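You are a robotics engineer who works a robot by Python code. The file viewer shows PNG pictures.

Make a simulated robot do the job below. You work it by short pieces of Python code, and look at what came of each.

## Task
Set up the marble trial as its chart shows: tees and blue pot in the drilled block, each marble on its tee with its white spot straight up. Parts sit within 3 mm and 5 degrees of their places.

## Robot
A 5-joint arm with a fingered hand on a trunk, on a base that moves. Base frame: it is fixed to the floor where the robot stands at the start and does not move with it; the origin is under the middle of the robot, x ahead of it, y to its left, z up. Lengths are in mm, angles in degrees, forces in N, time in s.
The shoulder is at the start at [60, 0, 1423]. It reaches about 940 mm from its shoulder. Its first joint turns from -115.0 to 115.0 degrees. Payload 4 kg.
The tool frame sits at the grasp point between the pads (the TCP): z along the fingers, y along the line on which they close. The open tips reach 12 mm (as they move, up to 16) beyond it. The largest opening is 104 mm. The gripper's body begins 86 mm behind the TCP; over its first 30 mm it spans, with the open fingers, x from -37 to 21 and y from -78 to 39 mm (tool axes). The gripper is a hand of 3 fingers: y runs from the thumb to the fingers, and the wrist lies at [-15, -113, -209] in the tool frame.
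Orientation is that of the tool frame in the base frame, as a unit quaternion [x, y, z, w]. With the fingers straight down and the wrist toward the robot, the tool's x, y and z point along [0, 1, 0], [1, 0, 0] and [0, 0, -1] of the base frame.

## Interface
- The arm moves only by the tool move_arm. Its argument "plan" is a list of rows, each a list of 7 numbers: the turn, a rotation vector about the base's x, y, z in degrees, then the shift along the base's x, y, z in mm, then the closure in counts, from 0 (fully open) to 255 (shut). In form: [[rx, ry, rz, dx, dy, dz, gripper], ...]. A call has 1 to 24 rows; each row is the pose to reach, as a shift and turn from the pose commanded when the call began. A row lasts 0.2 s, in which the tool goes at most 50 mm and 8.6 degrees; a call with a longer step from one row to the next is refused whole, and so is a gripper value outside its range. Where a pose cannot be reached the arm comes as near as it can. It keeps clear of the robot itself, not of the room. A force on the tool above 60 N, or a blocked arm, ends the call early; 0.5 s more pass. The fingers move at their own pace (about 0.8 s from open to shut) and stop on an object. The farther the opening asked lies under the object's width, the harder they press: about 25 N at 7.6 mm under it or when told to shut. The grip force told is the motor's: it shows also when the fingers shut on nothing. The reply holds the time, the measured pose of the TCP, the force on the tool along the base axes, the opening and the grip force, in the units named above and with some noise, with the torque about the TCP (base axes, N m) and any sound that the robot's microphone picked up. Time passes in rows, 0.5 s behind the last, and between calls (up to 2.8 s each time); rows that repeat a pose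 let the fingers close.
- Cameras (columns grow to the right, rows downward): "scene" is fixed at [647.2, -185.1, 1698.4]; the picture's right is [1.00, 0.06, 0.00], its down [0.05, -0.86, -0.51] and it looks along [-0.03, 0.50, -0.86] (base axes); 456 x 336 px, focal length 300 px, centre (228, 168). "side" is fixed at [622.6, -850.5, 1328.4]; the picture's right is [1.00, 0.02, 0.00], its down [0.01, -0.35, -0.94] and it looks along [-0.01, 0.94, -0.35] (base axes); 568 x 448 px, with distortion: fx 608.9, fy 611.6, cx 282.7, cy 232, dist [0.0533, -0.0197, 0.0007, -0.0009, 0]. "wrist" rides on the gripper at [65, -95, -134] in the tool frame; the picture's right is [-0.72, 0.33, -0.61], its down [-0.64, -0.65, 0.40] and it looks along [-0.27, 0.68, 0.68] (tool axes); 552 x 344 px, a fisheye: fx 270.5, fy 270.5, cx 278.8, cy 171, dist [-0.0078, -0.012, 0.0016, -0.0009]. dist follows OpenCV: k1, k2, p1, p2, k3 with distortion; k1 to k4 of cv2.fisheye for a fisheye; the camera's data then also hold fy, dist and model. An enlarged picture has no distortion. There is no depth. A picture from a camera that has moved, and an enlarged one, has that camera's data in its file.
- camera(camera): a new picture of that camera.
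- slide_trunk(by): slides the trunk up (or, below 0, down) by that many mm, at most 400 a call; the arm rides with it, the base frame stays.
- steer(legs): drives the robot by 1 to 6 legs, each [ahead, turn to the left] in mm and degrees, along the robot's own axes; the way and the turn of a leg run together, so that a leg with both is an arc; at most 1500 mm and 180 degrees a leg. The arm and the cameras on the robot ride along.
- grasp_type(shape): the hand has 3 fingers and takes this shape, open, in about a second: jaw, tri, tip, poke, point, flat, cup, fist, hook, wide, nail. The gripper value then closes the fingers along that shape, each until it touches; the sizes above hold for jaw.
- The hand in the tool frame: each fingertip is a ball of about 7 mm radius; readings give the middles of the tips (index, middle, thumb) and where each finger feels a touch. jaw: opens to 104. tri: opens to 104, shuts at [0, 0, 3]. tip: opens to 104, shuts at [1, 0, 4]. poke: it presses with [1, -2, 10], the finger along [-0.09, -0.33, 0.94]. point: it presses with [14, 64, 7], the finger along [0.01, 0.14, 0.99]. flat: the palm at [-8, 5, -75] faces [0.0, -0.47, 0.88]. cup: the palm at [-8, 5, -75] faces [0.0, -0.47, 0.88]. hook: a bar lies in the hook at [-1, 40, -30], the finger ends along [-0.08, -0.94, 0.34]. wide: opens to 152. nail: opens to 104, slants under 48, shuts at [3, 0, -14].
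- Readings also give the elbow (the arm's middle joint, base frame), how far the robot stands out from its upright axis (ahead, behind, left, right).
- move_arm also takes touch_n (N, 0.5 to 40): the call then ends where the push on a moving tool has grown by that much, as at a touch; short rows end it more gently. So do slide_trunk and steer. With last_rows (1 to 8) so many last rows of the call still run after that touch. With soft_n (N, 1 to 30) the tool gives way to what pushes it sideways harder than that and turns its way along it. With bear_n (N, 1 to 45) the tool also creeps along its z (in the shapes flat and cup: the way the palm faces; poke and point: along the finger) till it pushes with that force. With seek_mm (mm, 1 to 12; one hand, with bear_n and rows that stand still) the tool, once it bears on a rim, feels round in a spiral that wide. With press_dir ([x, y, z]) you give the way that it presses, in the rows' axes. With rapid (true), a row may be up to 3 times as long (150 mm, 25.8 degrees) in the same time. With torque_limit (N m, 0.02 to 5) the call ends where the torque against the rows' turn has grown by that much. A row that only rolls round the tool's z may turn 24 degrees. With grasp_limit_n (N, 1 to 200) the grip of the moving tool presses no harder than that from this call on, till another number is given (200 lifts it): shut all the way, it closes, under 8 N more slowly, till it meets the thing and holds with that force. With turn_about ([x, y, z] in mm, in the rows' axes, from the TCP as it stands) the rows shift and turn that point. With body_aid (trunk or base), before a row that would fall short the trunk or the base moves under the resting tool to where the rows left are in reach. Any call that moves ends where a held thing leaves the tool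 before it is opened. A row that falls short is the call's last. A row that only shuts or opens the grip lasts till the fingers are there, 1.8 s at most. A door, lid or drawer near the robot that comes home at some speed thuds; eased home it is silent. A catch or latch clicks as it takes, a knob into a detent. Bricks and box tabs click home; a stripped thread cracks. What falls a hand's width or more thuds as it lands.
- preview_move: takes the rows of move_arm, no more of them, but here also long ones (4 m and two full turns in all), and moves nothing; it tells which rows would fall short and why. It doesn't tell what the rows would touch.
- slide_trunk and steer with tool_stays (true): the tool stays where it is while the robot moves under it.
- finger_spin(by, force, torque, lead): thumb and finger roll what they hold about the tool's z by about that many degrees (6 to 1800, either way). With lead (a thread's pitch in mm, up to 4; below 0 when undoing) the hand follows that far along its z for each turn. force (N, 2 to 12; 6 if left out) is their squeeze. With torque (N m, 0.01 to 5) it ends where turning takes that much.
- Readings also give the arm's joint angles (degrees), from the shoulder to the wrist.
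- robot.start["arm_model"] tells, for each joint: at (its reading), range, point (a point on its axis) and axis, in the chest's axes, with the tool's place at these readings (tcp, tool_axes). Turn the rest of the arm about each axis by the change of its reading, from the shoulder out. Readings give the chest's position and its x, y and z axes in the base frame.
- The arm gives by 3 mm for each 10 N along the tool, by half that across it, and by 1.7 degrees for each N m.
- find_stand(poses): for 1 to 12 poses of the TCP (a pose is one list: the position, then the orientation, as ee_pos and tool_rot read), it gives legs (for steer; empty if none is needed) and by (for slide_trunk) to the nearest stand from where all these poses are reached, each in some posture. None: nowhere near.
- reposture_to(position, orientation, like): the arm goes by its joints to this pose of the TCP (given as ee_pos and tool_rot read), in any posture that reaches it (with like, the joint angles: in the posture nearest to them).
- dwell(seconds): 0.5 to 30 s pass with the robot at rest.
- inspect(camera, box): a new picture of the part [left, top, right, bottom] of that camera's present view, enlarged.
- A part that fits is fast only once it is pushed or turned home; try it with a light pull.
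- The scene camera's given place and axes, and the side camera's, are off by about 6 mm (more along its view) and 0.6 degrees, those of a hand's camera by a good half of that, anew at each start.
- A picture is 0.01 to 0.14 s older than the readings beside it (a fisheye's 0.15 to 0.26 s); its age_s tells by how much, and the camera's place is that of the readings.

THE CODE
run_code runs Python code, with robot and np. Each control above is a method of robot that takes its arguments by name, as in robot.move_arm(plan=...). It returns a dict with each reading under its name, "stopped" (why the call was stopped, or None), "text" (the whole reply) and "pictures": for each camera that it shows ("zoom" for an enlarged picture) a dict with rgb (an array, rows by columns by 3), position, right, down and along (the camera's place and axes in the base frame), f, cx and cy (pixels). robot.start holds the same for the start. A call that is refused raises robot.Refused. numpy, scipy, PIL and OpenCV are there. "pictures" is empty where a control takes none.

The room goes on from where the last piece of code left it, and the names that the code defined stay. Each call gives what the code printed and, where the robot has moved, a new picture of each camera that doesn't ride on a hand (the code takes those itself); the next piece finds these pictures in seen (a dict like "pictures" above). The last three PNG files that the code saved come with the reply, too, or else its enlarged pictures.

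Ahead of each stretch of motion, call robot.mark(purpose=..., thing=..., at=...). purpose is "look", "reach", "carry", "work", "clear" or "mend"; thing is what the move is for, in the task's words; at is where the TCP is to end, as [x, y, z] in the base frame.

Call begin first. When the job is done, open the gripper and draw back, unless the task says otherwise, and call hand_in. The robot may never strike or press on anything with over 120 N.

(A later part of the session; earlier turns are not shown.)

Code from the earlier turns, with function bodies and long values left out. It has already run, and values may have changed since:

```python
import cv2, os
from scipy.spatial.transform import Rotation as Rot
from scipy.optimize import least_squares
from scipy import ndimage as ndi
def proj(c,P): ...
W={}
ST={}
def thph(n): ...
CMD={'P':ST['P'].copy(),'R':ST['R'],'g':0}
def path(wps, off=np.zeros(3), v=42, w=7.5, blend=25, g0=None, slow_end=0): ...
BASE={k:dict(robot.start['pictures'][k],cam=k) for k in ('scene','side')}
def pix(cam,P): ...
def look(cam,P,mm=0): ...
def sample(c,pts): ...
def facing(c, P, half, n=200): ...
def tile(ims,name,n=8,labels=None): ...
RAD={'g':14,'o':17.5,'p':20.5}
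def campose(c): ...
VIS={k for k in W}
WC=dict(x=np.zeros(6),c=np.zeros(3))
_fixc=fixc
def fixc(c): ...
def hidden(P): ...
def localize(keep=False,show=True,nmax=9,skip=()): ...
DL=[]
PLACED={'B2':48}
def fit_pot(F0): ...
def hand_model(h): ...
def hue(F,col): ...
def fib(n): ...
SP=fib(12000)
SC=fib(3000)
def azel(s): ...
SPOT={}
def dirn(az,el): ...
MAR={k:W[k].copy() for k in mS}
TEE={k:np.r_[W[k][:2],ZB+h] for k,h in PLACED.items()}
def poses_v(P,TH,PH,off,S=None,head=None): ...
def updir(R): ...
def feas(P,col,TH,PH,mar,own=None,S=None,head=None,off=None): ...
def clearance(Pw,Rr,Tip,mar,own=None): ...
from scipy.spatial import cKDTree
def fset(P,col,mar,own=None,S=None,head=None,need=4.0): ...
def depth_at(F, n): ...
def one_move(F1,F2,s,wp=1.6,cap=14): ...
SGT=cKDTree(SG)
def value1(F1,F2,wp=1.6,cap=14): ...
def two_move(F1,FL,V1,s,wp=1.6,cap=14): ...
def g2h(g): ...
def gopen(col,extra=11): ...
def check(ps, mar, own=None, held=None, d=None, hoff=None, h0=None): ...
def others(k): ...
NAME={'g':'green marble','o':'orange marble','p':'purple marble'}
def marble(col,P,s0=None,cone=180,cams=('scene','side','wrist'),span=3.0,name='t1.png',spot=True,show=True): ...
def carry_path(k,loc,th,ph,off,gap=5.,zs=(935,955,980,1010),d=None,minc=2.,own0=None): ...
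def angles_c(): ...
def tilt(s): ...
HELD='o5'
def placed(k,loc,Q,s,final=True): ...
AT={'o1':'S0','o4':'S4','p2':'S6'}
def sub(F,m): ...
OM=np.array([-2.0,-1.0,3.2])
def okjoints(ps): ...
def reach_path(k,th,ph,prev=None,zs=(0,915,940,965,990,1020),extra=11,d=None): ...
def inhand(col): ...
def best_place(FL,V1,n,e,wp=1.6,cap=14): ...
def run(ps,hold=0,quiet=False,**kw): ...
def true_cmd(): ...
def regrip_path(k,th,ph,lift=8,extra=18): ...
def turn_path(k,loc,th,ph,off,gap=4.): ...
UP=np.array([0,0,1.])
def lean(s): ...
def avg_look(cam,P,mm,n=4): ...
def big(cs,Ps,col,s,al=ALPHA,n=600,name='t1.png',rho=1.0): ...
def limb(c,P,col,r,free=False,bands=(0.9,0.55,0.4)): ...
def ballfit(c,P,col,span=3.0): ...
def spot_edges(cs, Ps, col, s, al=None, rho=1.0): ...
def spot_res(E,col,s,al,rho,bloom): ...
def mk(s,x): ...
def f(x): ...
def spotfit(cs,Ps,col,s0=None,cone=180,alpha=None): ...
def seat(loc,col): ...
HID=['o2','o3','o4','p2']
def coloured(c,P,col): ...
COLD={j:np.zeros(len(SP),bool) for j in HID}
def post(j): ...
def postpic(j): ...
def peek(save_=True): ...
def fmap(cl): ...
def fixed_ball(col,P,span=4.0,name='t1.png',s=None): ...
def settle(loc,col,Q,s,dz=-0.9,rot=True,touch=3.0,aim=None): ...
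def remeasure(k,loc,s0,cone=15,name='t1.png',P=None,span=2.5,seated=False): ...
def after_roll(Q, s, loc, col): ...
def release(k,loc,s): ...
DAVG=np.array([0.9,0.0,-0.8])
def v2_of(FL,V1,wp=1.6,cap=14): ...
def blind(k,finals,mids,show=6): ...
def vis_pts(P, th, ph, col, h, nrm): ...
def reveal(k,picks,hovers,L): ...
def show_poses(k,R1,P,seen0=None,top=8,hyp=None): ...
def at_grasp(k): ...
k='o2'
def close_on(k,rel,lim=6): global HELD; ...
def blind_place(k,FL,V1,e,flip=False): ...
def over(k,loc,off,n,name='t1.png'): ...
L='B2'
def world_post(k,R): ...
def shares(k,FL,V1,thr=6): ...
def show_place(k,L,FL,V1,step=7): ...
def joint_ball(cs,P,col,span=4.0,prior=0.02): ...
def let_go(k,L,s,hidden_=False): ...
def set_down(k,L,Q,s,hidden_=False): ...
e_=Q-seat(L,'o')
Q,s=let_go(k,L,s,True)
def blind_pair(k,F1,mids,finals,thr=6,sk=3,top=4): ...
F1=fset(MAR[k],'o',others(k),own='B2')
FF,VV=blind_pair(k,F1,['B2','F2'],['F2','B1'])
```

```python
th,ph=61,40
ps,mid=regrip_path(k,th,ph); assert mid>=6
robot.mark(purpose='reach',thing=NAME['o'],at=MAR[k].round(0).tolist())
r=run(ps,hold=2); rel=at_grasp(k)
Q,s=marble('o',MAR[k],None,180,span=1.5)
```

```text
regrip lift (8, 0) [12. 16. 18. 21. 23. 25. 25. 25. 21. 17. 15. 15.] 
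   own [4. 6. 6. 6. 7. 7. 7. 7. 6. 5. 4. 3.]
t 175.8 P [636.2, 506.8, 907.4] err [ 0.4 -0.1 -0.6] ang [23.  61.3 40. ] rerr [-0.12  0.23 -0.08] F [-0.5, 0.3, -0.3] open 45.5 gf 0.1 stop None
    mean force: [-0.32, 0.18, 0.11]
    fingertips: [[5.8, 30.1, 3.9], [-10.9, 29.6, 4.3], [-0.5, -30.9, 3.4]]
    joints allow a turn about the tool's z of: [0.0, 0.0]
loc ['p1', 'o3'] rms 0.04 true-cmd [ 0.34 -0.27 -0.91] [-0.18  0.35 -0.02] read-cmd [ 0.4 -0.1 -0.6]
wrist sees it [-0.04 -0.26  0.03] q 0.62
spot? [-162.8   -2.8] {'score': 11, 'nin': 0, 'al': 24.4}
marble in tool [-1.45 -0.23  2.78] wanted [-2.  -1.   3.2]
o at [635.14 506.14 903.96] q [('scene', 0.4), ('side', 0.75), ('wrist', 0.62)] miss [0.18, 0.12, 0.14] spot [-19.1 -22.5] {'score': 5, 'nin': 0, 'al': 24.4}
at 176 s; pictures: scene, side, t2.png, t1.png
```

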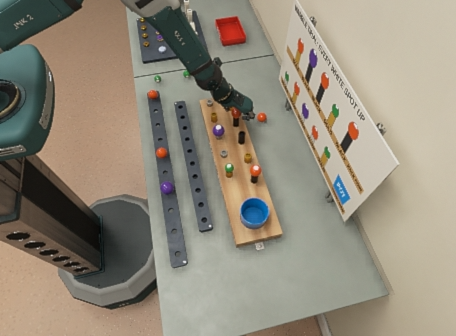

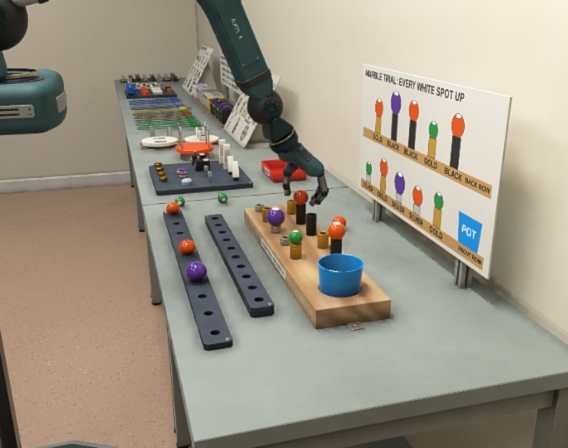

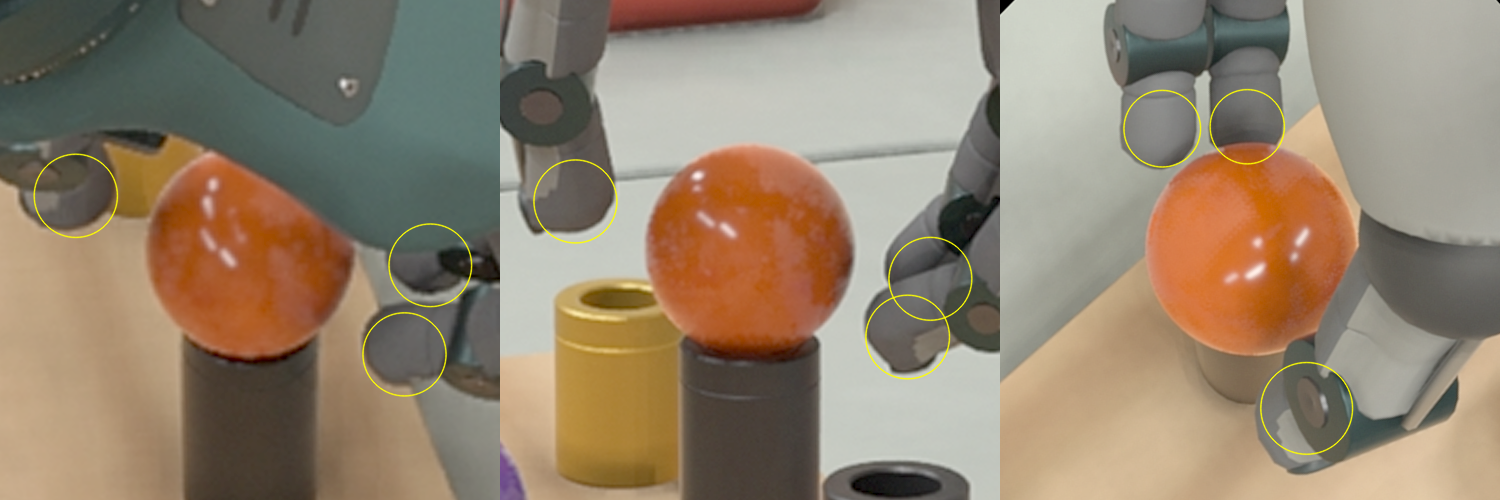

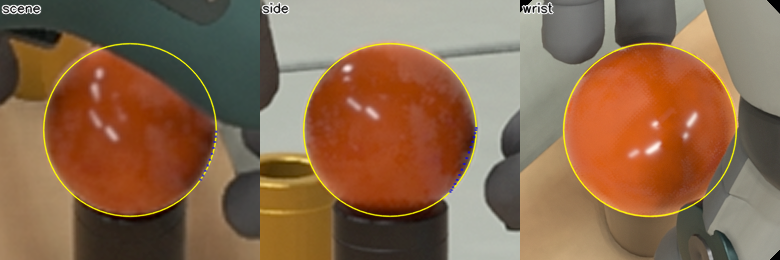

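```python
for c,f in zip(ST['m']['cs'],ST['m']['fs']): COLD[k]|=coloured(c,f[0],'o')
off,n=close_on(k,rel); VIS.add('TB2'); AT.pop(k)
L='F2'; FL=FF[L]; V1=value1(FL,FL)
def blind_place(k,FL,V1,e,flip=False):
    H=ST['Rpick'].inv().apply(SC[post(k)]); G=sub(FL,(FL['dep']>=6)&((FL['th']<=90)|flip))
    s2=np.einsum('mij,hj->mhi',G['M'],H); v=V1[SGT.query(s2.reshape(-1,3))[1]].reshape(s2.shape[:2]); fr=(v>6).mean(1)
    sc=fr+0.15*s2[...,2].mean(1)-0.0004*(np.abs(G['ph']-e[2])+np.abs(G['th']-e[1]))+0.002*np.minimum(G['dep'],10); j=sc.argmax()
    print('blind place',G['th'][j],G['ph'][j],'dep',G['dep'][j].round(1),'share',fr[j].round(2),'of',len(H)); return G['th'][j],G['ph'][j]
th2,ph2=blind_place(k,FL,V1,angles_c())
def carry_path(k,loc,th,ph,off,gap=4.,zs=(915,935,955,980,1010),d=None,frm=None):
    d=DAVG if d is None else d; col=k[0]; e=angles_c(); cur=CMD['P']+CMD['R'].apply(off); tgt=seat(loc,col)+[0,0,gap]-d; best=None
    for z in zs:
        z=max(z,cur[2]+20,tgt[2]+18)
        ps=path([(np.r_[cur[:2],cur[2]+16],e[1],e[2],255),(np.r_[cur[:2]*0.85+tgt[:2]*0.15,z],e[1]*0.85+th*0.15,e[2]*0.85+ph*0.15,255),(np.r_[tgt[:2]*0.9+cur[:2]*0.1,z],th*0.9+e[1]*0.1,ph*0.9+e[2]*0.1,255),(tgt+[0,0,14],th,ph,255),(tgt,th,ph,255)],off=off,blend=25,slow_end=2,v=38,w=7)
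        cl=np.maximum(check(ps,others(k),own=loc,held=col,d=d,hoff=off),check(ps,others(k),own=frm,held=col,d=d,hoff=off) if frm else -99); mid=cl[2:-3].min() if len(cl)>5 else 99
        if okjoints(ps) and (best is None or min(mid,9)>best[0]): best=(min(mid,9),ps,cl,z)
        if best and best[0]>=9: break
    assert best is not None,'no path'
    print('carry z',round(best[3]),best[2]); return best[1],best[2]
ps,cl=carry_path(k,L,th2,ph2,off,frm='B2'); assert cl[1:].min()>=3
robot.mark(purpose='carry',thing=NAME['o'],at=seat(L,'o').round(0).tolist())
r=run(ps,hold=3)
Q,s=over(k,L,off,n)
```

```text
t 177.4 P [636.3, 506.7, 907.3] err [ 0.5 -0.2 -0.7] ang [23.  61.3 40. ] rerr [-0.12  0.23 -0.08] F [-0.7, 0.4, -0.9] open 29.7 gf 4.7 stop None
    mean force: [0.21, -0.13, 0.01]
    fingertips: [[6.0, 20.4, 3.6], [-10.3, 20.6, 3.5], [0.7, -23.6, 2.0]]
    touch: [[4.1, 16.1, 4.2], [-9.3, 16.1, 4.2], [-1.1, -19.8, 2.9]]
    joints allow a turn about the tool's z of: [0.0, 0.0]
o at [633.13 506.04 904.68] q [('scene', 0.42), ('side', 0.61), ('wrist', 0.5)] miss [0.24, 0.18, 0.06] spot [-27.9 -29.5] {'score': 8, 'nin': 0, 'al': 24.4}
in tool [-2.52 -1.68  3.43]
blind place 7.0 48.0 dep 9.0 share 0.99 of 195
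carry z 924 [ 6. 17. 21. 23. 25. 25. 25. 25. 25. 13.  7.]
t 180.3 P [555.9, 522.6, 896.3] err [ 2.1  0.9 -0.9] ang [27.9  7.  48.1] rerr [ 0.08 -0.01 -0.02] F [0.0, -0.2, -1.0] open 28.8 gf 6.2 stop None
    mean force: [0.13, -0.27, -0.06]
    fingertips: [[5.9, 20.2, 3.3], [-10.3, 20.6, 3.5], [0.7, -23.6, 2.0]]
    touch: [[4.7, 16.2, 3.5], [-9.7, 15.6, 3.5], [-0.7, -18.3, 3.0]]
    joints allow a turn about the tool's z of: [0.0, 0.0]
    o2 on F2 off seat [-0.51  1.58  5.17] info 4.6 [31, 132] wrist miss 0.6 q 0.53 marks 1 
      tilt [20.9  5. ] azel [13.6 68.5] {'score': 79, 'nin': 0, 'al': 24.4} {}
      centre vs hand [-1.4  0.1  0.7]
at 180 s; pictures: scene, side, t1.png, t2.png
```

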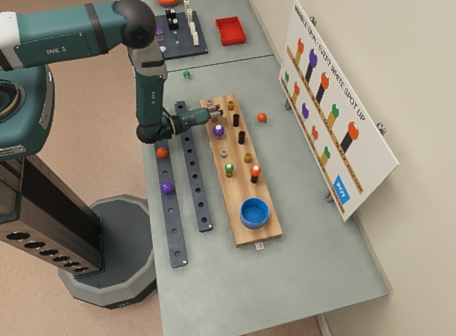

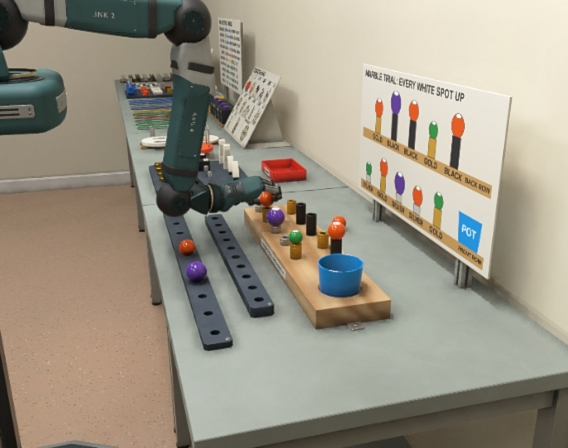

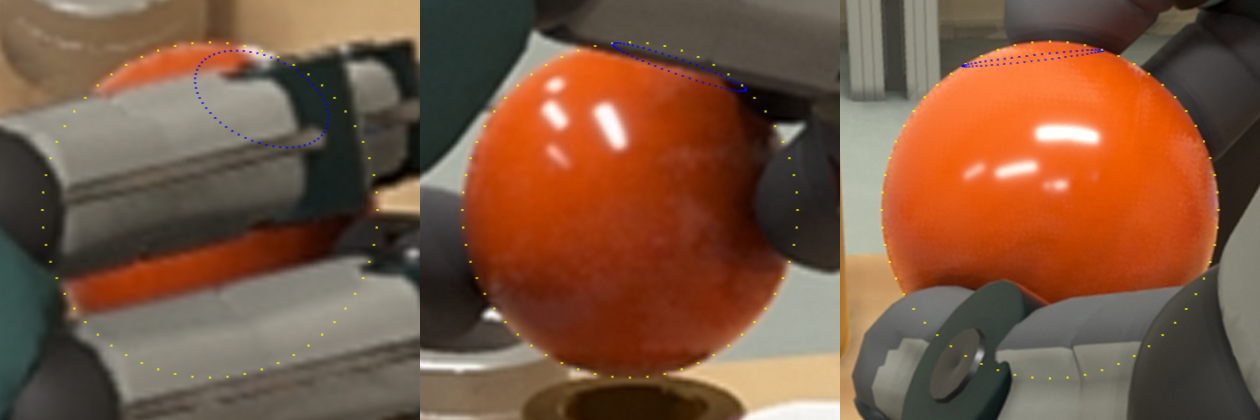

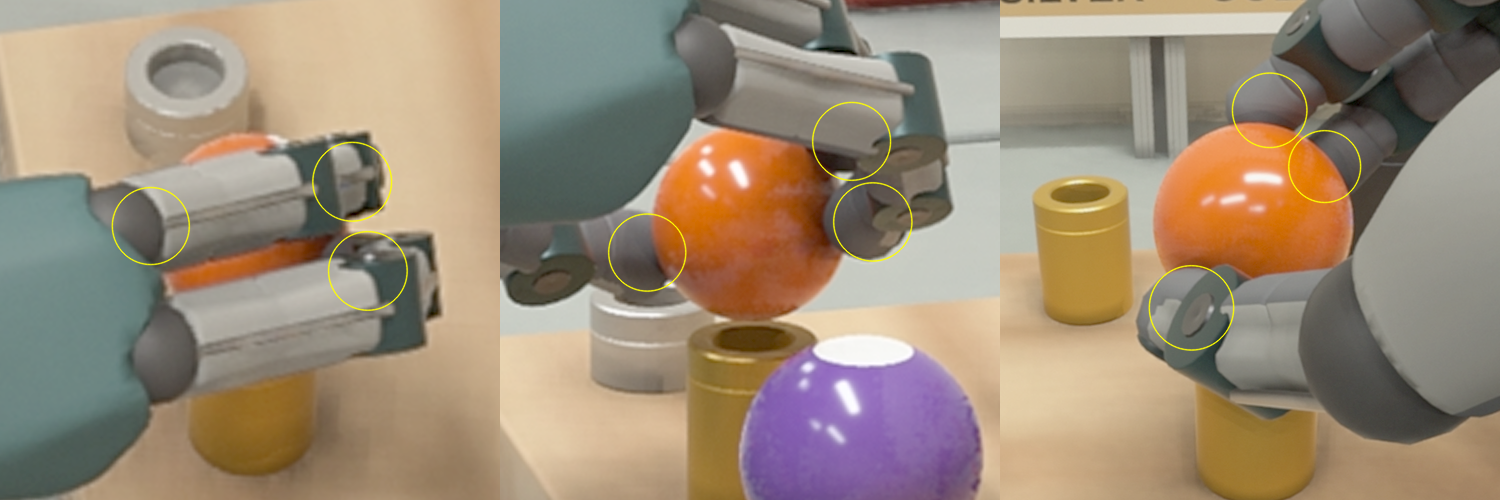

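```python
Q,s=set_down(k,L,Q,s,hidden_=True); tile([postpic(k)],'t3.png')
```

```text
to 7.0 48.0 [5. 5. 2.]
t 181.5 P [555.1, 521.0, 890.5] err [ 0.8  0.9 -1. ] ang [27.7  7.  48.1] rerr [0.13 0.06 0.02] F [-0.6, -0.1, 1.3] open 28.8 gf 6.3 stop None
    mean force: [-0.33, -0.11, 0.71]
    fingertips: [[5.9, 20.2, 3.3], [-10.3, 20.6, 3.5], [0.7, -23.6, 2.0]]
    touch: [[4.8, 15.6, 4.4], [-9.3, 15.8, 3.6], [-1.3, -17.6, 3.3]]
    joints allow a turn about the tool's z of: [0.0, 0.0]
    o2 on F2 off seat [-0.   -0.08 -0.02] info 3.4 [34, 125] wrist miss 0.6 q 0.53 marks 1 
      tilt [14.5 12. ] azel [39.7 71. ] {'score': 75, 'nin': 14, 'al': 24.4} {}
    o2 on F2 off seat [-0.11  0.72 -0.19] info 3.9 [54, 146] wrist miss 0.4 q 0.62 marks 1 
      tilt [28.4  1.5] azel [ 3.1 61.6] {'score': 65, 'nin': 0, 'al': 24.4} {}
at 183 s; pictures: scene, side, t1.png, t2.png, t3.png
```

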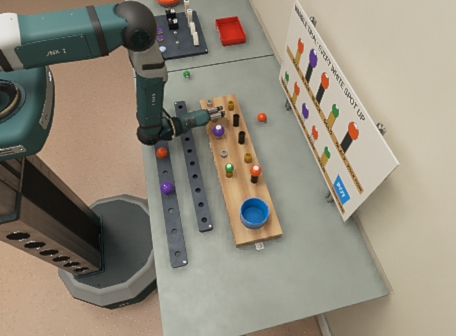

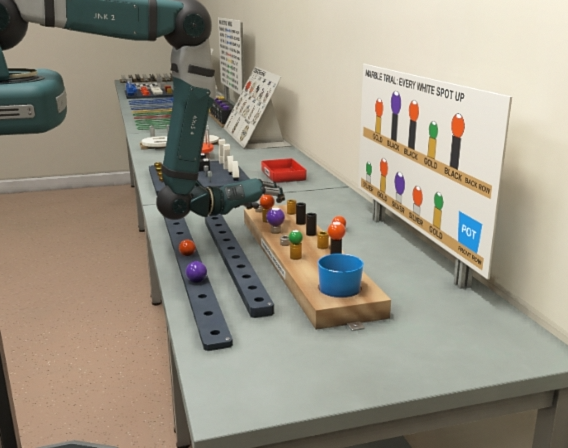

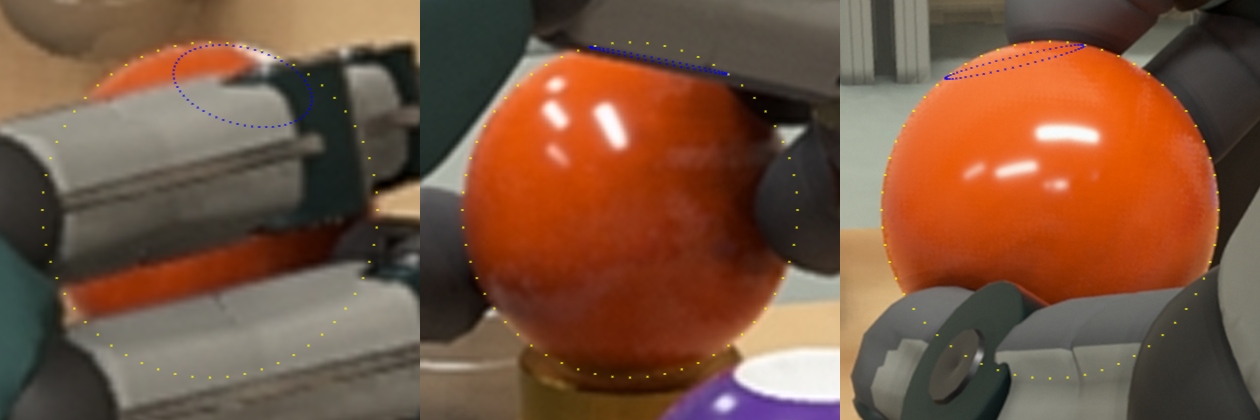

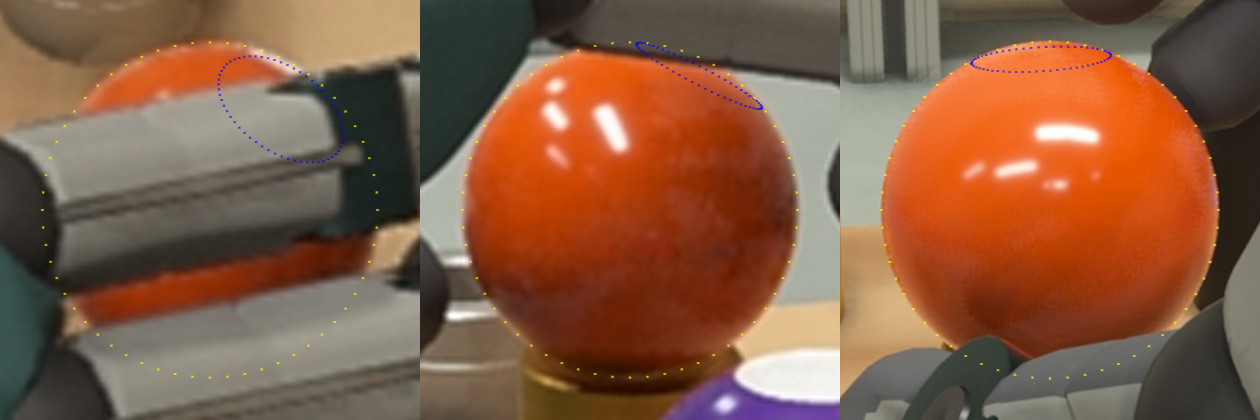

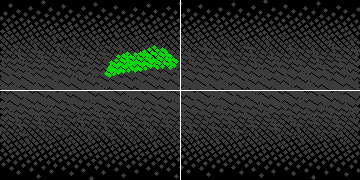

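```python
cc=fixc(ST['m']['cs'][0]); _,e1,e2,_=facing(cc,MAR[k],20); dv=cc['position']-MAR[k]; dv/=np.linalg.norm(dv)
b_,a_=np.radians([88,42]); sg=np.cos(b_)*dv+np.sin(b_)*(-np.cos(a_)*e2+np.sin(a_)*e1); print(azel(sg))
p=one_move(FL,FL,sg); print(p)
SPOT[k]=sg
ps,mid=regrip_path(k,*p['pick']); assert mid>=6
robot.mark(purpose='reach',thing=NAME['o'],at=MAR[k].round(0).tolist())
r=run(ps,hold=2); rel=at_grasp(k)
Q,s=remeasure(k,L,sg,25,seated=True,span=1.6); n=ST['Rv'].inv().apply(s); print(thph(n),depth_at(FL,n[None])[0],one_move(FL,FL,s))
```

```text
[29.4 31.1]
{'score': 13.4, 'pick': (70.0, 32.0), 'place': (11.9, 47.5), 'dep': (10.0, 13.2)}
regrip lift (8, 0) [11. 14. 16. 19. 22. 23. 21. 19. 17. 16. 14. 12. 11.] 
   own [3. 5. 4. 4. 5. 6. 6. 7. 7. 6. 5. 4. 3.]
t 185.7 P [556.4, 524.4, 890.6] err [ 0.3  0.2 -1. ] ang [29.  70.1 32.7] rerr [ 0.15  0.21 -0.2 ] F [0.0, -0.1, 0.3] open 46.0 gf 0.1 stop None
    mean force: [-0.25, 0.37, 0.27]
    fingertips: [[6.2, 29.5, 4.6], [-10.7, 29.8, 4.2], [0.8, -31.3, 2.5]]
    joints allow a turn about the tool's z of: [0.0, 0.0]
loc ['TB1', 'TF4', 'o3'] rms 0.05 true-cmd [-0.07 -0.46 -0.58] [-0.06  0.17 -0.31] read-cmd [ 0.3  0.2 -1. ]
wrist sees it [ 0.13 -0.31  0.11] q 0.43
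marble in tool [-1.22  0.41  2.76] wanted [-2.  -1.   3.2]
    o2 on F2 off seat [-0.07  1.07 -0.5 ] info 6.6 [130, 170] wrist miss 1.0 q 0.40 marks 4 
      tilt [40.1 34.7] azel [41.4 30.7] {'score': 291, 'nin': 52, 'al': 24.4, 'rim': [23, 0, 54], 'res': 0.06} {'scene': [39.3, 33.2], 'wrist': [40.2, 34.7]}
(13.171710338364903, 58.20230340690475) [5.64147384] {'score': 14.1, 'pick': (73.0, 20.0), 'place': (15.6, 45.7), 'dep': (9.0, 14.5)}
at 186 s; pictures: scene, side, t2.png, t1.png
```

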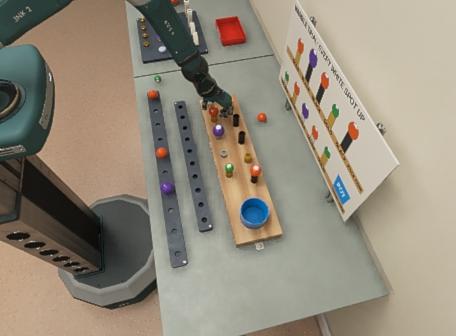

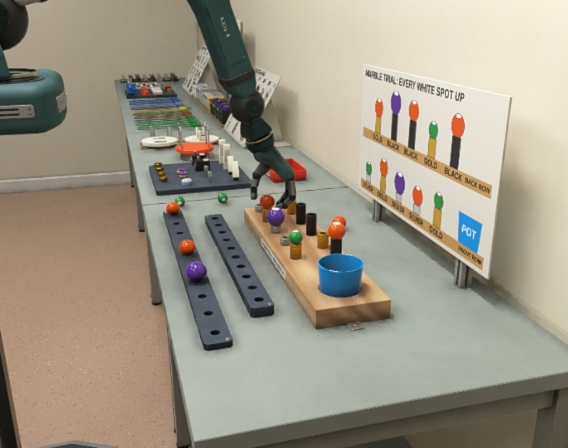

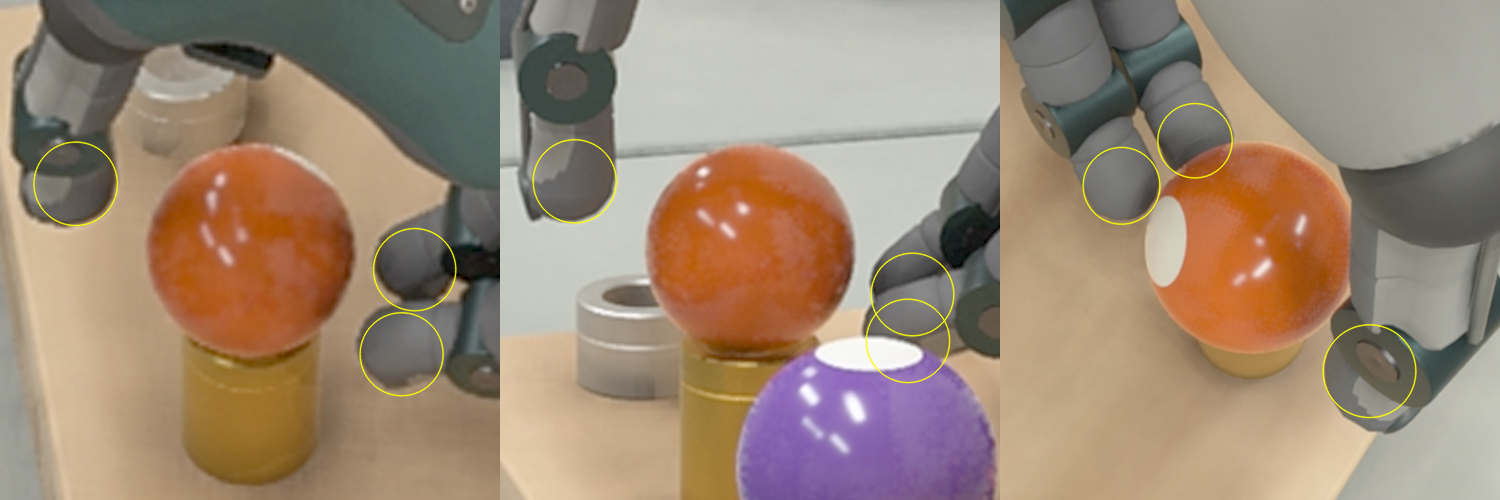

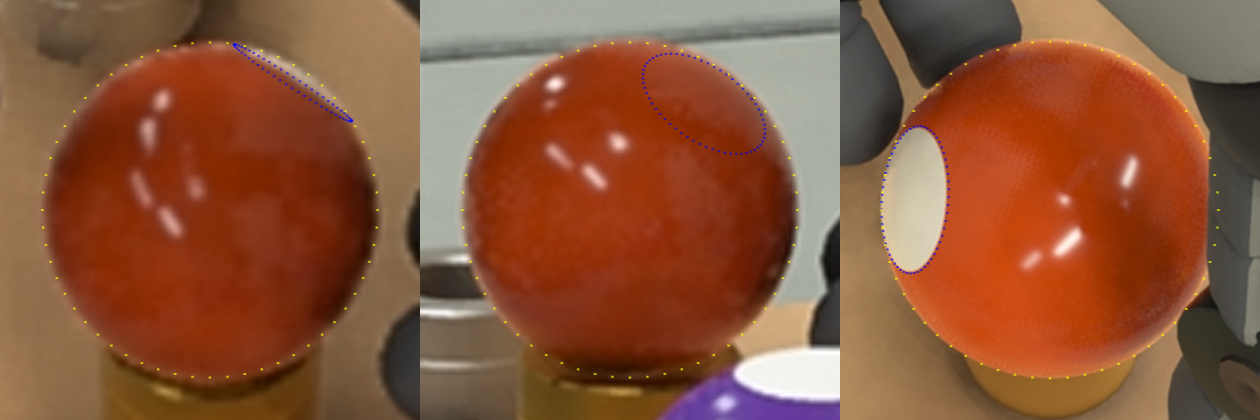

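```python
SPOT[k]=s.copy(); MAR[k]=seat(L,'o')+[0,0.15,0]
d=ST['d']; ps=path([(MAR[k]-d,73,21,CMD['g'])],off=OM,w=6); print(check(ps,others(k),own=L,d=d))
r=run(ps,hold=1,quiet=True)
off,n=close_on(k,OM)
th2,ph2=thph(n); dep=depth_at(FL,n[None])[0][0]; print(th2,ph2,dep); assert dep>4
ps,mid=turn_path(k,L,th2,ph2,off,gap=3.5); assert mid>=4
robot.mark(purpose='work',thing=NAME['o'],at=seat(L,'o').round(0).tolist())
r=run(ps,hold=2)
Q,s=over(k,L,off,n)
```

```text
[12. 11. 11. 11.]
t 188.2 P [559.1, 524.8, 889.7] err [ 1.8 -0.7 -1.9] ang [28.8 72.9 20.7] rerr [-0.05 -0.09 -0.07] F [-0.3, 0.3, -0.3] open 30.7 gf 5.8 stop None
    mean force: [0.12, 0.0, -0.07]
    fingertips: [[5.0, 19.5, 4.2], [-11.1, 21.0, 4.0], [-0.1, -23.5, 3.0]]
    touch: [[4.6, 14.9, 4.0], [-8.7, 16.4, 3.7], [-1.1, -18.5, 3.5]]
    joints allow a turn about the tool's z of: [0.0, 0.0]
o at [554.75 522.7  888.4 ] q [('scene', 0.39), ('side', 0.49), ('wrist', 0.21)] miss [0.22, 0.17, 0.04] spot [41.2 32.8] {'score': 302, 'nin': 69, 'al': 24.3, 'rim': [26, 0, 54], 'res': 0.02}
turned 2.1
in tool [-2.74 -1.75  3.37]
17.72569724247983 46.26996976397692 15.395716234174436
turn (3, 0) [3. 6. 8. 9. 9. 9. 9. 9. 9. 9. 8. 8. 6.]
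t 191.3 P [556.1, 522.8, 895.1] err [ 1.1  0.3 -2.2] ang [27.9 17.9 46.5] rerr [ 0.14  0.3  -0.13] F [-0.2, -0.1, -1.4] open 30.4 gf 6.1 stop None
    mean force: [-0.38, 0.03, -0.23]
    fingertips: [[5.0, 19.5, 4.2], [-11.1, 21.0, 4.0], [1.7, -24.5, 2.9]]
    touch: [[3.7, 15.1, 4.2], [-9.2, 15.2, 4.5], [-0.3, -18.3, 3.2]]
    joints allow a turn about the tool's z of: [0.0, 0.0]
    o2 on F2 off seat [-0.48  2.03  4.32] info 0.0 [6, 132] wrist miss 1.5 q 0.21 marks 2 
      tilt [1.6 0.4] azel [12.8 88.4] {'score': 445, 'nin': 88, 'al': 24.4, 'rim': [44, 57], 'res': 0.07} {'side': [2.1, 0.1], 'wrist': [1.3, 0.5]}
      expected [-66.5  89.7] apart 1.6 centre vs hand [-1.3  1.1  0.3]
at 191 s; pictures: scene, side, t1.png, t2.png
```

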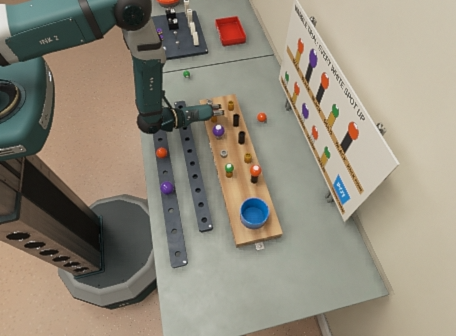

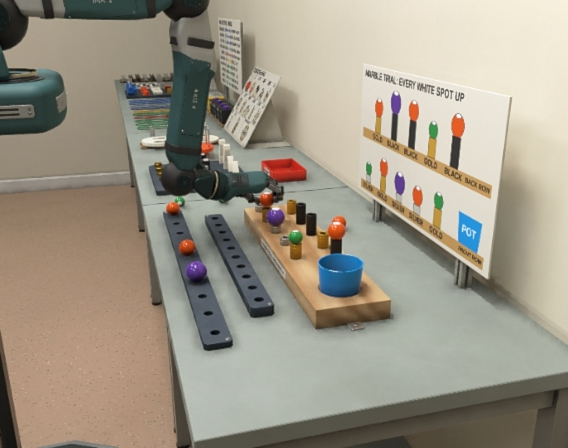

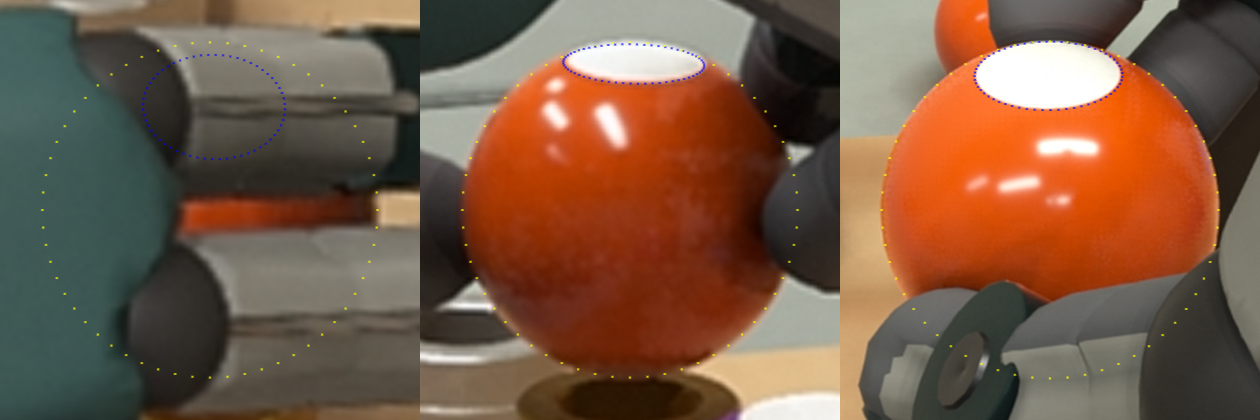

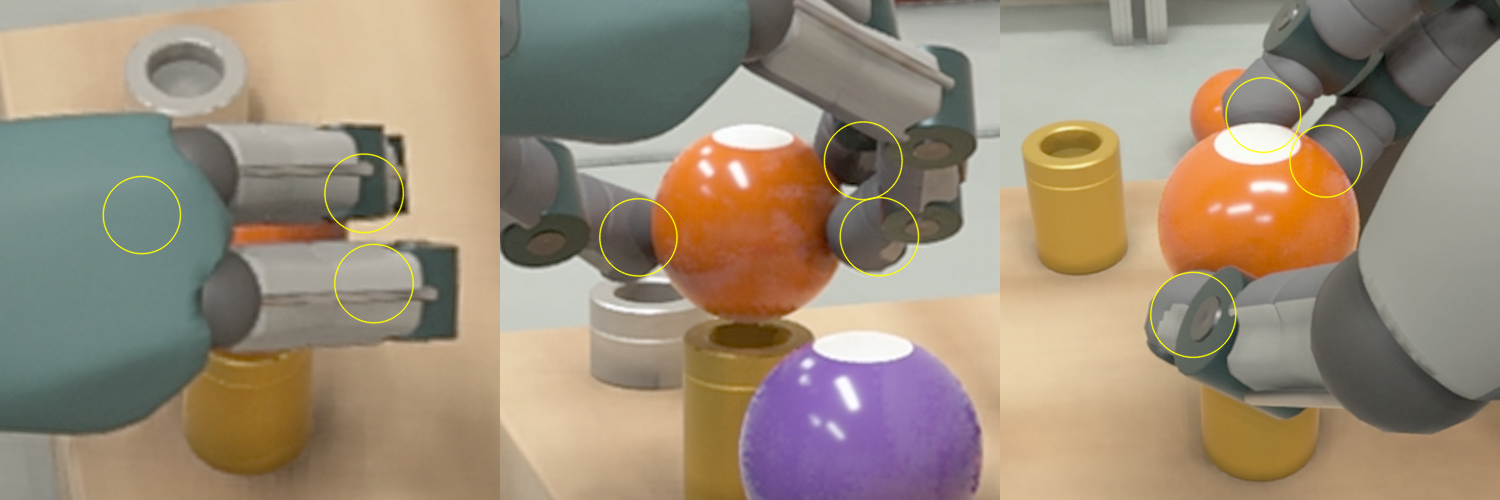

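```python
def refine_on_tees(show=True,nmax=5):
    c0=BASE['wrist']; C=fixc(c0)['position']; items=[]
    for t_ in sorted(TEE,key=lambda t:np.linalg.norm(TEE[t]-C)):
        h=PLACED[t_]; mid=TEE[t_]-[0,0,h/2]; dd=mid-C; u=pix('wrist',mid)
        if dd@c0['along']<0.4*np.linalg.norm(dd) or not(15<u[0]<537 and 15<u[1]<329) or np.linalg.norm(dd)>330: continue
        f=TEE[t_]-[0,0,h]; fr=(C-f)*[1,1,0]; Dh=np.linalg.norm(fr); fr/=Dh; sd=np.cross(UP,fr); P=[];T=[]
        for sg_ in(-1,1):
            for z in np.linspace(2,h-6,max(4,h//3)): P.append(f+UP*z+12*(sg_*sd*np.sqrt(1-(12/Dh)**2)+fr*12/Dh)); T.append(UP)
        for a_ in np.radians(np.linspace(-70,70,12)): P.append(f+UP*0.3+11.9*(fr*np.cos(a_)+sd*np.sin(a_))); T.append(-fr*np.sin(a_)+sd*np.cos(a_))
        P,T=np.array(P),np.array(T); m=np.array([not hidden(p) for p in P])
        for j,Pm in list(MAR.items())+[('o',ST['Pv']+ST['Rv'].apply(OM))]:
            if j==HELD and j not in VIS: continue
            v=P-C; L_=np.linalg.norm(v,axis=1); v/=L_[:,None]; tt=v@(Pm-C); m&=~((np.linalg.norm(Pm-C-tt[:,None]*v,axis=1)<RAD[j[0]]+2.5)&(tt<L_+8))
        if m.sum()<6: continue
        c=look('wrist',mid,h+50); items.append((t_,c,P[m],T[m]))
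        if len(items)>=nmax: break
    if not items: return 0
    x0=WC['x'].copy()
    for rg in (1.6,0.8,0.5):
        Ns=[];bs=[];ws=[];Ps=[]
        for t_,c,P,T in items:
            cc=fixc(c); N=np.cross(T,P-cc['position']); N/=np.linalg.norm(N,axis=1,keepdims=True); t=np.linspace(-rg,rg,41)
            F=np.sqrt(sample(cc,P[:,None]+N[:,None]*t[None,:,None]).astype(np.float32))*16
            g=np.linalg.norm(np.gradient(ndi.gaussian_filter1d(F,0.1/(t[1]-t[0]),axis=1,mode='nearest'),axis=1),axis=2)/(t[1]-t[0]); i=g.argmax(1); ok=(i>0)&(i<40)
            Ns.append(N); bs.append(t[i]); ws.append(np.clip(g.max(1)/100,0,1)*ok/np.sqrt(len(P)/10)); Ps.append(P)
        N,b,w,P=np.vstack(Ns),np.concatenate(bs),np.concatenate(ws),np.vstack(Ps); C=fixc(c0)['position']
        # a camera shift x moves the seen edges by x; undo it
        o=least_squares(lambda x:np.r_[((N*(x[:3]+np.cross(np.radians(x[3:]),P-C))).sum(1)+b)*w/0.3,(WC['x']+x-x0)/[.7,.7,.7,.1,.1,.1]],np.zeros(6),loss='cauchy',f_scale=1.0)
        WC['x']=WC['x']+o.x
    Pc,Rc=campose(c0); Cn=_fixc(c0)['position']; Rr=Rot.from_rotvec(np.radians(WC['x'][3:]))
    ST['Pv']=Cn+WC['x'][:3]+Rr.apply(Pc-Cn); ST['Rv']=Rr*Rc; ST['d']=ST['Pv']-CMD['P']
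    good_=(np.abs(o.fun[:-6])<0.8)&(w>0.2)
    if show: print('   tees',[i[0] for i in items],'edges',int(good_.sum()),'of',len(b),'shift',(WC['x']-x0).round(2),'d',ST['d'].round(2))
    return int(good_.sum())
_loc0=localize
def localize(keep=False,show=True,nmax=9,skip=()):
    d=_loc0(False,show,nmax,skip); ne=refine_on_tees(show)
    DL[-1]=DL[-1][:5]+(DL[-1][5]+ne//12,); return ST['d']
d=localize(skip=['TF2'])
Q,s=remeasure(k,L,UP,15,P=Q,span=2.5)
```

```text
loc ['TF1', 'TB1'] rms 0.04 true-cmd [ 1.34  0.81 -0.61] [ 0.25  0.21 -0.04] read-cmd [ 1.1  0.3 -2.2]
   tees ['F1', 'F3', 'B1'] edges 65 of 67 shift [-0.2  -0.1   0.1   0.03  0.01 -0.02] d [ 1.14  0.7  -0.52]
    o2 on F2 off seat [-0.4   0.48  4.78] info 44.3 [6, 130, 86] wrist miss 0.1 q 0.21 marks 7 
      tilt [1.3 0.3] azel [13.3 88.7] {'score': 447, 'nin': 89, 'al': 24.4, 'rim': [44, 57], 'res': 0.09} {'side': [1.8, -0.1], 'wrist': [1.0, 0.5]}
at 191 s; pictures: t1.png
```

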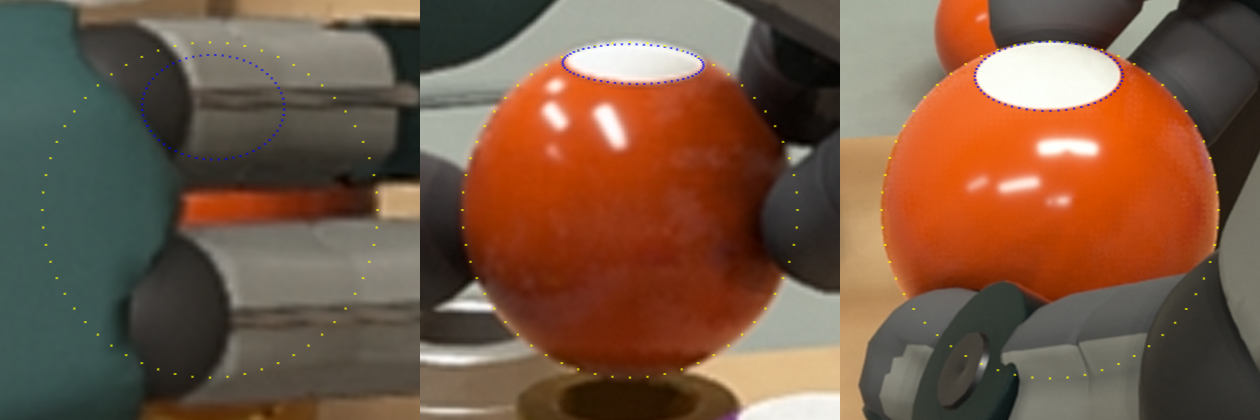

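```python
import types
def remeasure(k,loc,s0,cone=15,name='t1.png',P=None,span=2.5,seated=False):
    col=k[0]; d=localize(skip=['T'+loc,k],show=False); nl=DL[-1][5]; P=seat(loc,col) if P is None else P
    cs=[look(cam,P,RAD[col]*4) for cam in('scene','side','wrist')]
    Q,info,cnt=joint_ball(cs[:2],P,col,span)
    if nl>=4: Q,info,cnt=joint_ball(cs,Q,col,1.6)
    if info<1 and seated:
        C=fixc(cs[0])['position']; Q=C+(Q-C)*(seat(loc,col)[2]-C[2])/(Q[2]-C[2])
    Ps=[];use=[]
    for i,c in enumerate(cs):
        f=ballfit(c,Q,col,3.0 if i==2 else 1.2); C=fixc(c)['position']; Pi=C+(f[0]-C)*np.linalg.norm(Q-C)/np.linalg.norm(f[0]-C)
        own=f[1]>(0.15 if i==2 else 0.35) and (i==2 or np.linalg.norm(Pi-Q)<0.7)
        Ps.append(Pi if own else Q)
        if own or (i<2 and cnt[i]>25): use.append(i)
        if i==2: fw=f
    if not use: use=[0,1,2]
    s,inf,_=spotfit([cs[i] for i in use],[Ps[i] for i in use],col,s0,cone); inf.pop('seen'); each={}
    for i in use:
        s1,i1,_=spotfit([cs[i]],[Ps[i]],col,s,8)
        if sum(i1.get('rim',[0]))>25: each[cs[i]['cam']]=tilt(s1).tolist()
    ST['m']=dict(cs=cs,fs=[(Q,0),(Q,0),fw],Ps=Ps,inf=inf)
    big(cs,Ps,col,s,n=420,name=name)
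    print('   ',k,'on',loc,'off seat',(Q-seat(loc,col)).round(2),'info',info,cnt,'miss',[round(float(np.linalg.norm(p-Q)),1) for p in Ps],'marks',nl,'\n      tilt',tilt(s),'azel',azel(s),inf,each)
    return Q,s
def finish(k,L,Q,s):
    col=k[0]; robot.mark(purpose='carry',thing=NAME[col],at=seat(L,col).round(0).tolist())
    r=settle(L,col,Q,s,dz=-0.8)
    Q,s=remeasure(k,L,UP,seated=True,span=2); e_=Q-seat(L,col); sr=after_roll(Q,s,L,col); print('after roll',tilt(sr))
    if np.linalg.norm(e_[:2])<0.9 and e_[2]<0.8 and lean(sr)<2.2 and lean(s)<2.6:
        Q,s=release(k,L,s); print('LEAN',lean(s).round(1)); return Q,s,True
    return Q,s,False
Q,s,rel_=finish(k,L,Q,s)
```

```text
to 16.4 46.3 [5. 2.]
t 192.3 P [556.2, 522.4, 890.7] err [ 0.9  0.4 -1.1] ang [27.9 16.4 46.4] rerr [0.07 0.06 0.04] F [-0.2, -0.4, -0.2] open 30.4 gf 6.5 stop None
    mean force: [-0.05, 0.02, -0.04]
    fingertips: [[5.0, 19.5, 4.2], [-11.1, 21.0, 4.0], [1.7, -24.5, 2.9]]
    touch: [[4.0, 15.9, 3.8], [-9.0, 15.8, 3.5], [-0.5, -17.3, 3.3]]
    joints allow a turn about the tool's z of: [0.0, 0.0]
    o2 on F2 off seat [-0.14 -0.03  0.18] info 33.2 [6, 112, 85] miss [0.0, 0.0, 0.0] marks 7 
      tilt [0.4 0.2] azel [24.8 89.6] {'score': 461, 'nin': 90, 'al': 24.2, 'rim': [44, 57], 'res': 0.06} {'side': [0.8, 0.2], 'wrist': [0.2, 0.1]}
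after roll [0.9 0.2]
    o2 on F2 off seat [-0.59 -0.12  0.01] info 43.6 [7, 151, 105] miss [0.0, 0.0, 0.0] marks 7 
      tilt [-0.4  0.9] azel [116.4  89. ] {'score': 462, 'nin': 90, 'al': 24.3, 'rim': [43, 58], 'res': 0.06} {'side': [-0.1, 0.6], 'wrist': [-0.6, 1.1]}
LEAN 1.0
at 193 s; pictures: scene, side, t1.png, t2.png
```

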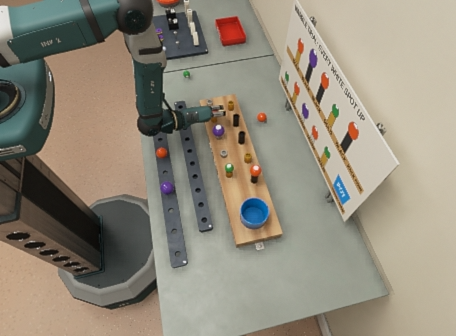

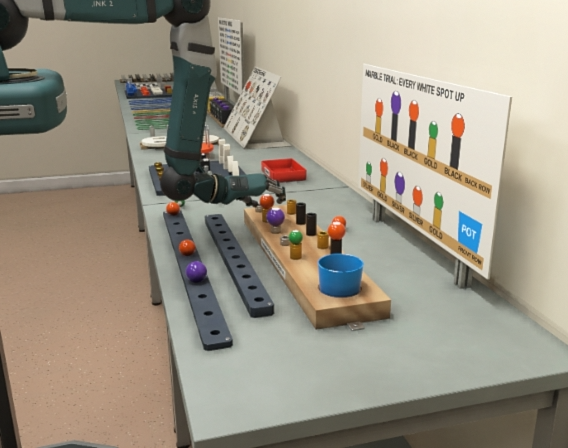

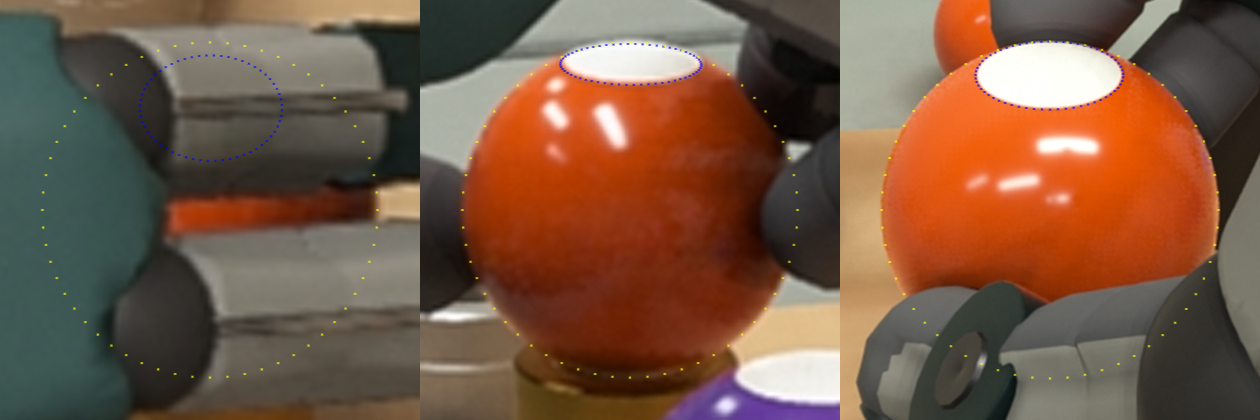

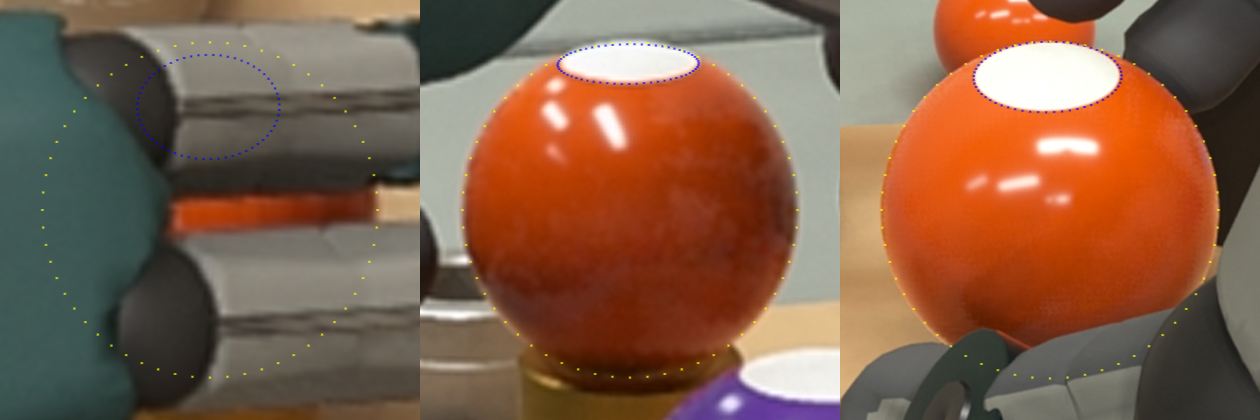

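```python
placed('o2','F2',Q,s); HID.remove('o2')
def plan2(k,finals,mids):
    col=k[0]; mar=others(k); F1=fset(MAR[k],col,mar,own=AT.get(k)); FF={t:fset(seat(t,col),col,mar,own=t) for t in set(finals)|set(mids)}; VV={}
    for t in finals:
        print(k,'->',t,one_move(F1,FF[t],SPOT[k]))
        for L in mids:
            VV[L,t]=value1(FF[L],FF[t]); p,s2=two_move(F1,FF[L],VV[L,t],SPOT[k]); print('   via',L,p,'then',one_move(FF[L],FF[t],s2))
    return F1,FF,VV
F1,FF,VV=plan2('o1',['F4'],['F4','B3','B2','S0','S2'])
```

```text
o1 -> F4 {'score': -0.5, 'pick': (19.0, 56.0), 'place': (17.8, -127.8), 'dep': (12.0, 0.0)}
   via F4 {'score': 11.7, 'pick': (13.0, -72.0), 'place': (19.0, 32.0), 'dep': (7.2, 9.7), 'mid': [100.4, 28.6]} then {'score': 14.1, 'pick': (37.0, -40.0), 'place': (24.9, 31.9), 'dep': (9.6, 14.0)}
   via B3 {'score': 13.8, 'pick': (22.0, 56.0), 'place': (52.0, 0.0), 'dep': (12.4, 31.6), 'mid': [-128.5, -9.4]} then {'score': 14.1, 'pick': (10.0, 76.0), 'place': (33.4, -32.3), 'dep': (17.8, 16.0)}
   via B2 {'score': 13.8, 'pick': (19.0, 60.0), 'place': (52.0, 0.0), 'dep': (11.6, 31.6), 'mid': [-119.1, -4.9]} then {'score': 14.0, 'pick': (16.0, 72.0), 'place': (31.5, -34.2), 'dep': (11.5, 14.5)}
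   via S0 {'score': 13.6, 'pick': (16.0, 64.0), 'place': (58.0, 0.0), 'dep': (9.0, 9.7), 'mid': [-80.3, 3.2]} then {'score': 14.0, 'pick': (16.0, 64.0), 'place': (31.8, -32.3), 'dep': (9.0, 15.5)}
   via S2 {'score': 12.7, 'pick': (22.0, -64.0), 'place': (28.0, 56.0), 'dep': (7.9, 9.0), 'mid': [109.5, 40.8]} then {'score': 13.1, 'pick': (52.0, -24.0), 'place': (24.4, 30.3), 'dep': (9.1, 13.0)}
at 193 s; pictures: none, as the robot has not moved
```

```python
k='o1'; th,ph=19,62
ps,mid=reach_path(k,th,ph,prev='o2'); assert mid>=6
robot.mark(purpose='reach',thing=NAME['o'],at=MAR[k].round(0).tolist())
r=run(ps,hold=3); rel=at_grasp(k); peek()
```

```text
reach z 924 [15. 25. 25. 25. 25. 25. 25. 25. 25. 25. 15. 10.] 
   marbles [ 2.  4.  9. 25. 25. 25. 25. 25. 22.  5.  3.  4.]
t 196.4 P [305.5, 643.5, 832.8] err [ 0.5  1.1 -1.2] ang [58.9 19.2 62.3] rerr [ 0.01  0.33 -0.02] F [-0.1, 0.5, -0.4] open 44.8 gf 0.1 stop None
    mean force: [-0.1, -0.18, 0.12]
    fingertips: [[5.9, 29.3, 4.1], [-10.9, 29.5, 4.2], [0.5, -30.5, 2.6]]
    joints allow a turn about the tool's z of: [0.0, 0.0]
loc ['g1', 'g2', 'o2', 'p1'] rms 0.41 true-cmd [-0.44  1.6  -1.08] [ 0.12  0.31 -0.08] read-cmd [ 0.5  1.1 -1.2]
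wrist sees it [-0.39  0.01 -0.34] q 0.56
marble in tool [-3.07 -0.44  1.78] wanted [-2.  -1.   3.2]
at 196 s; pictures: scene, side, t2.png, t3.png
```

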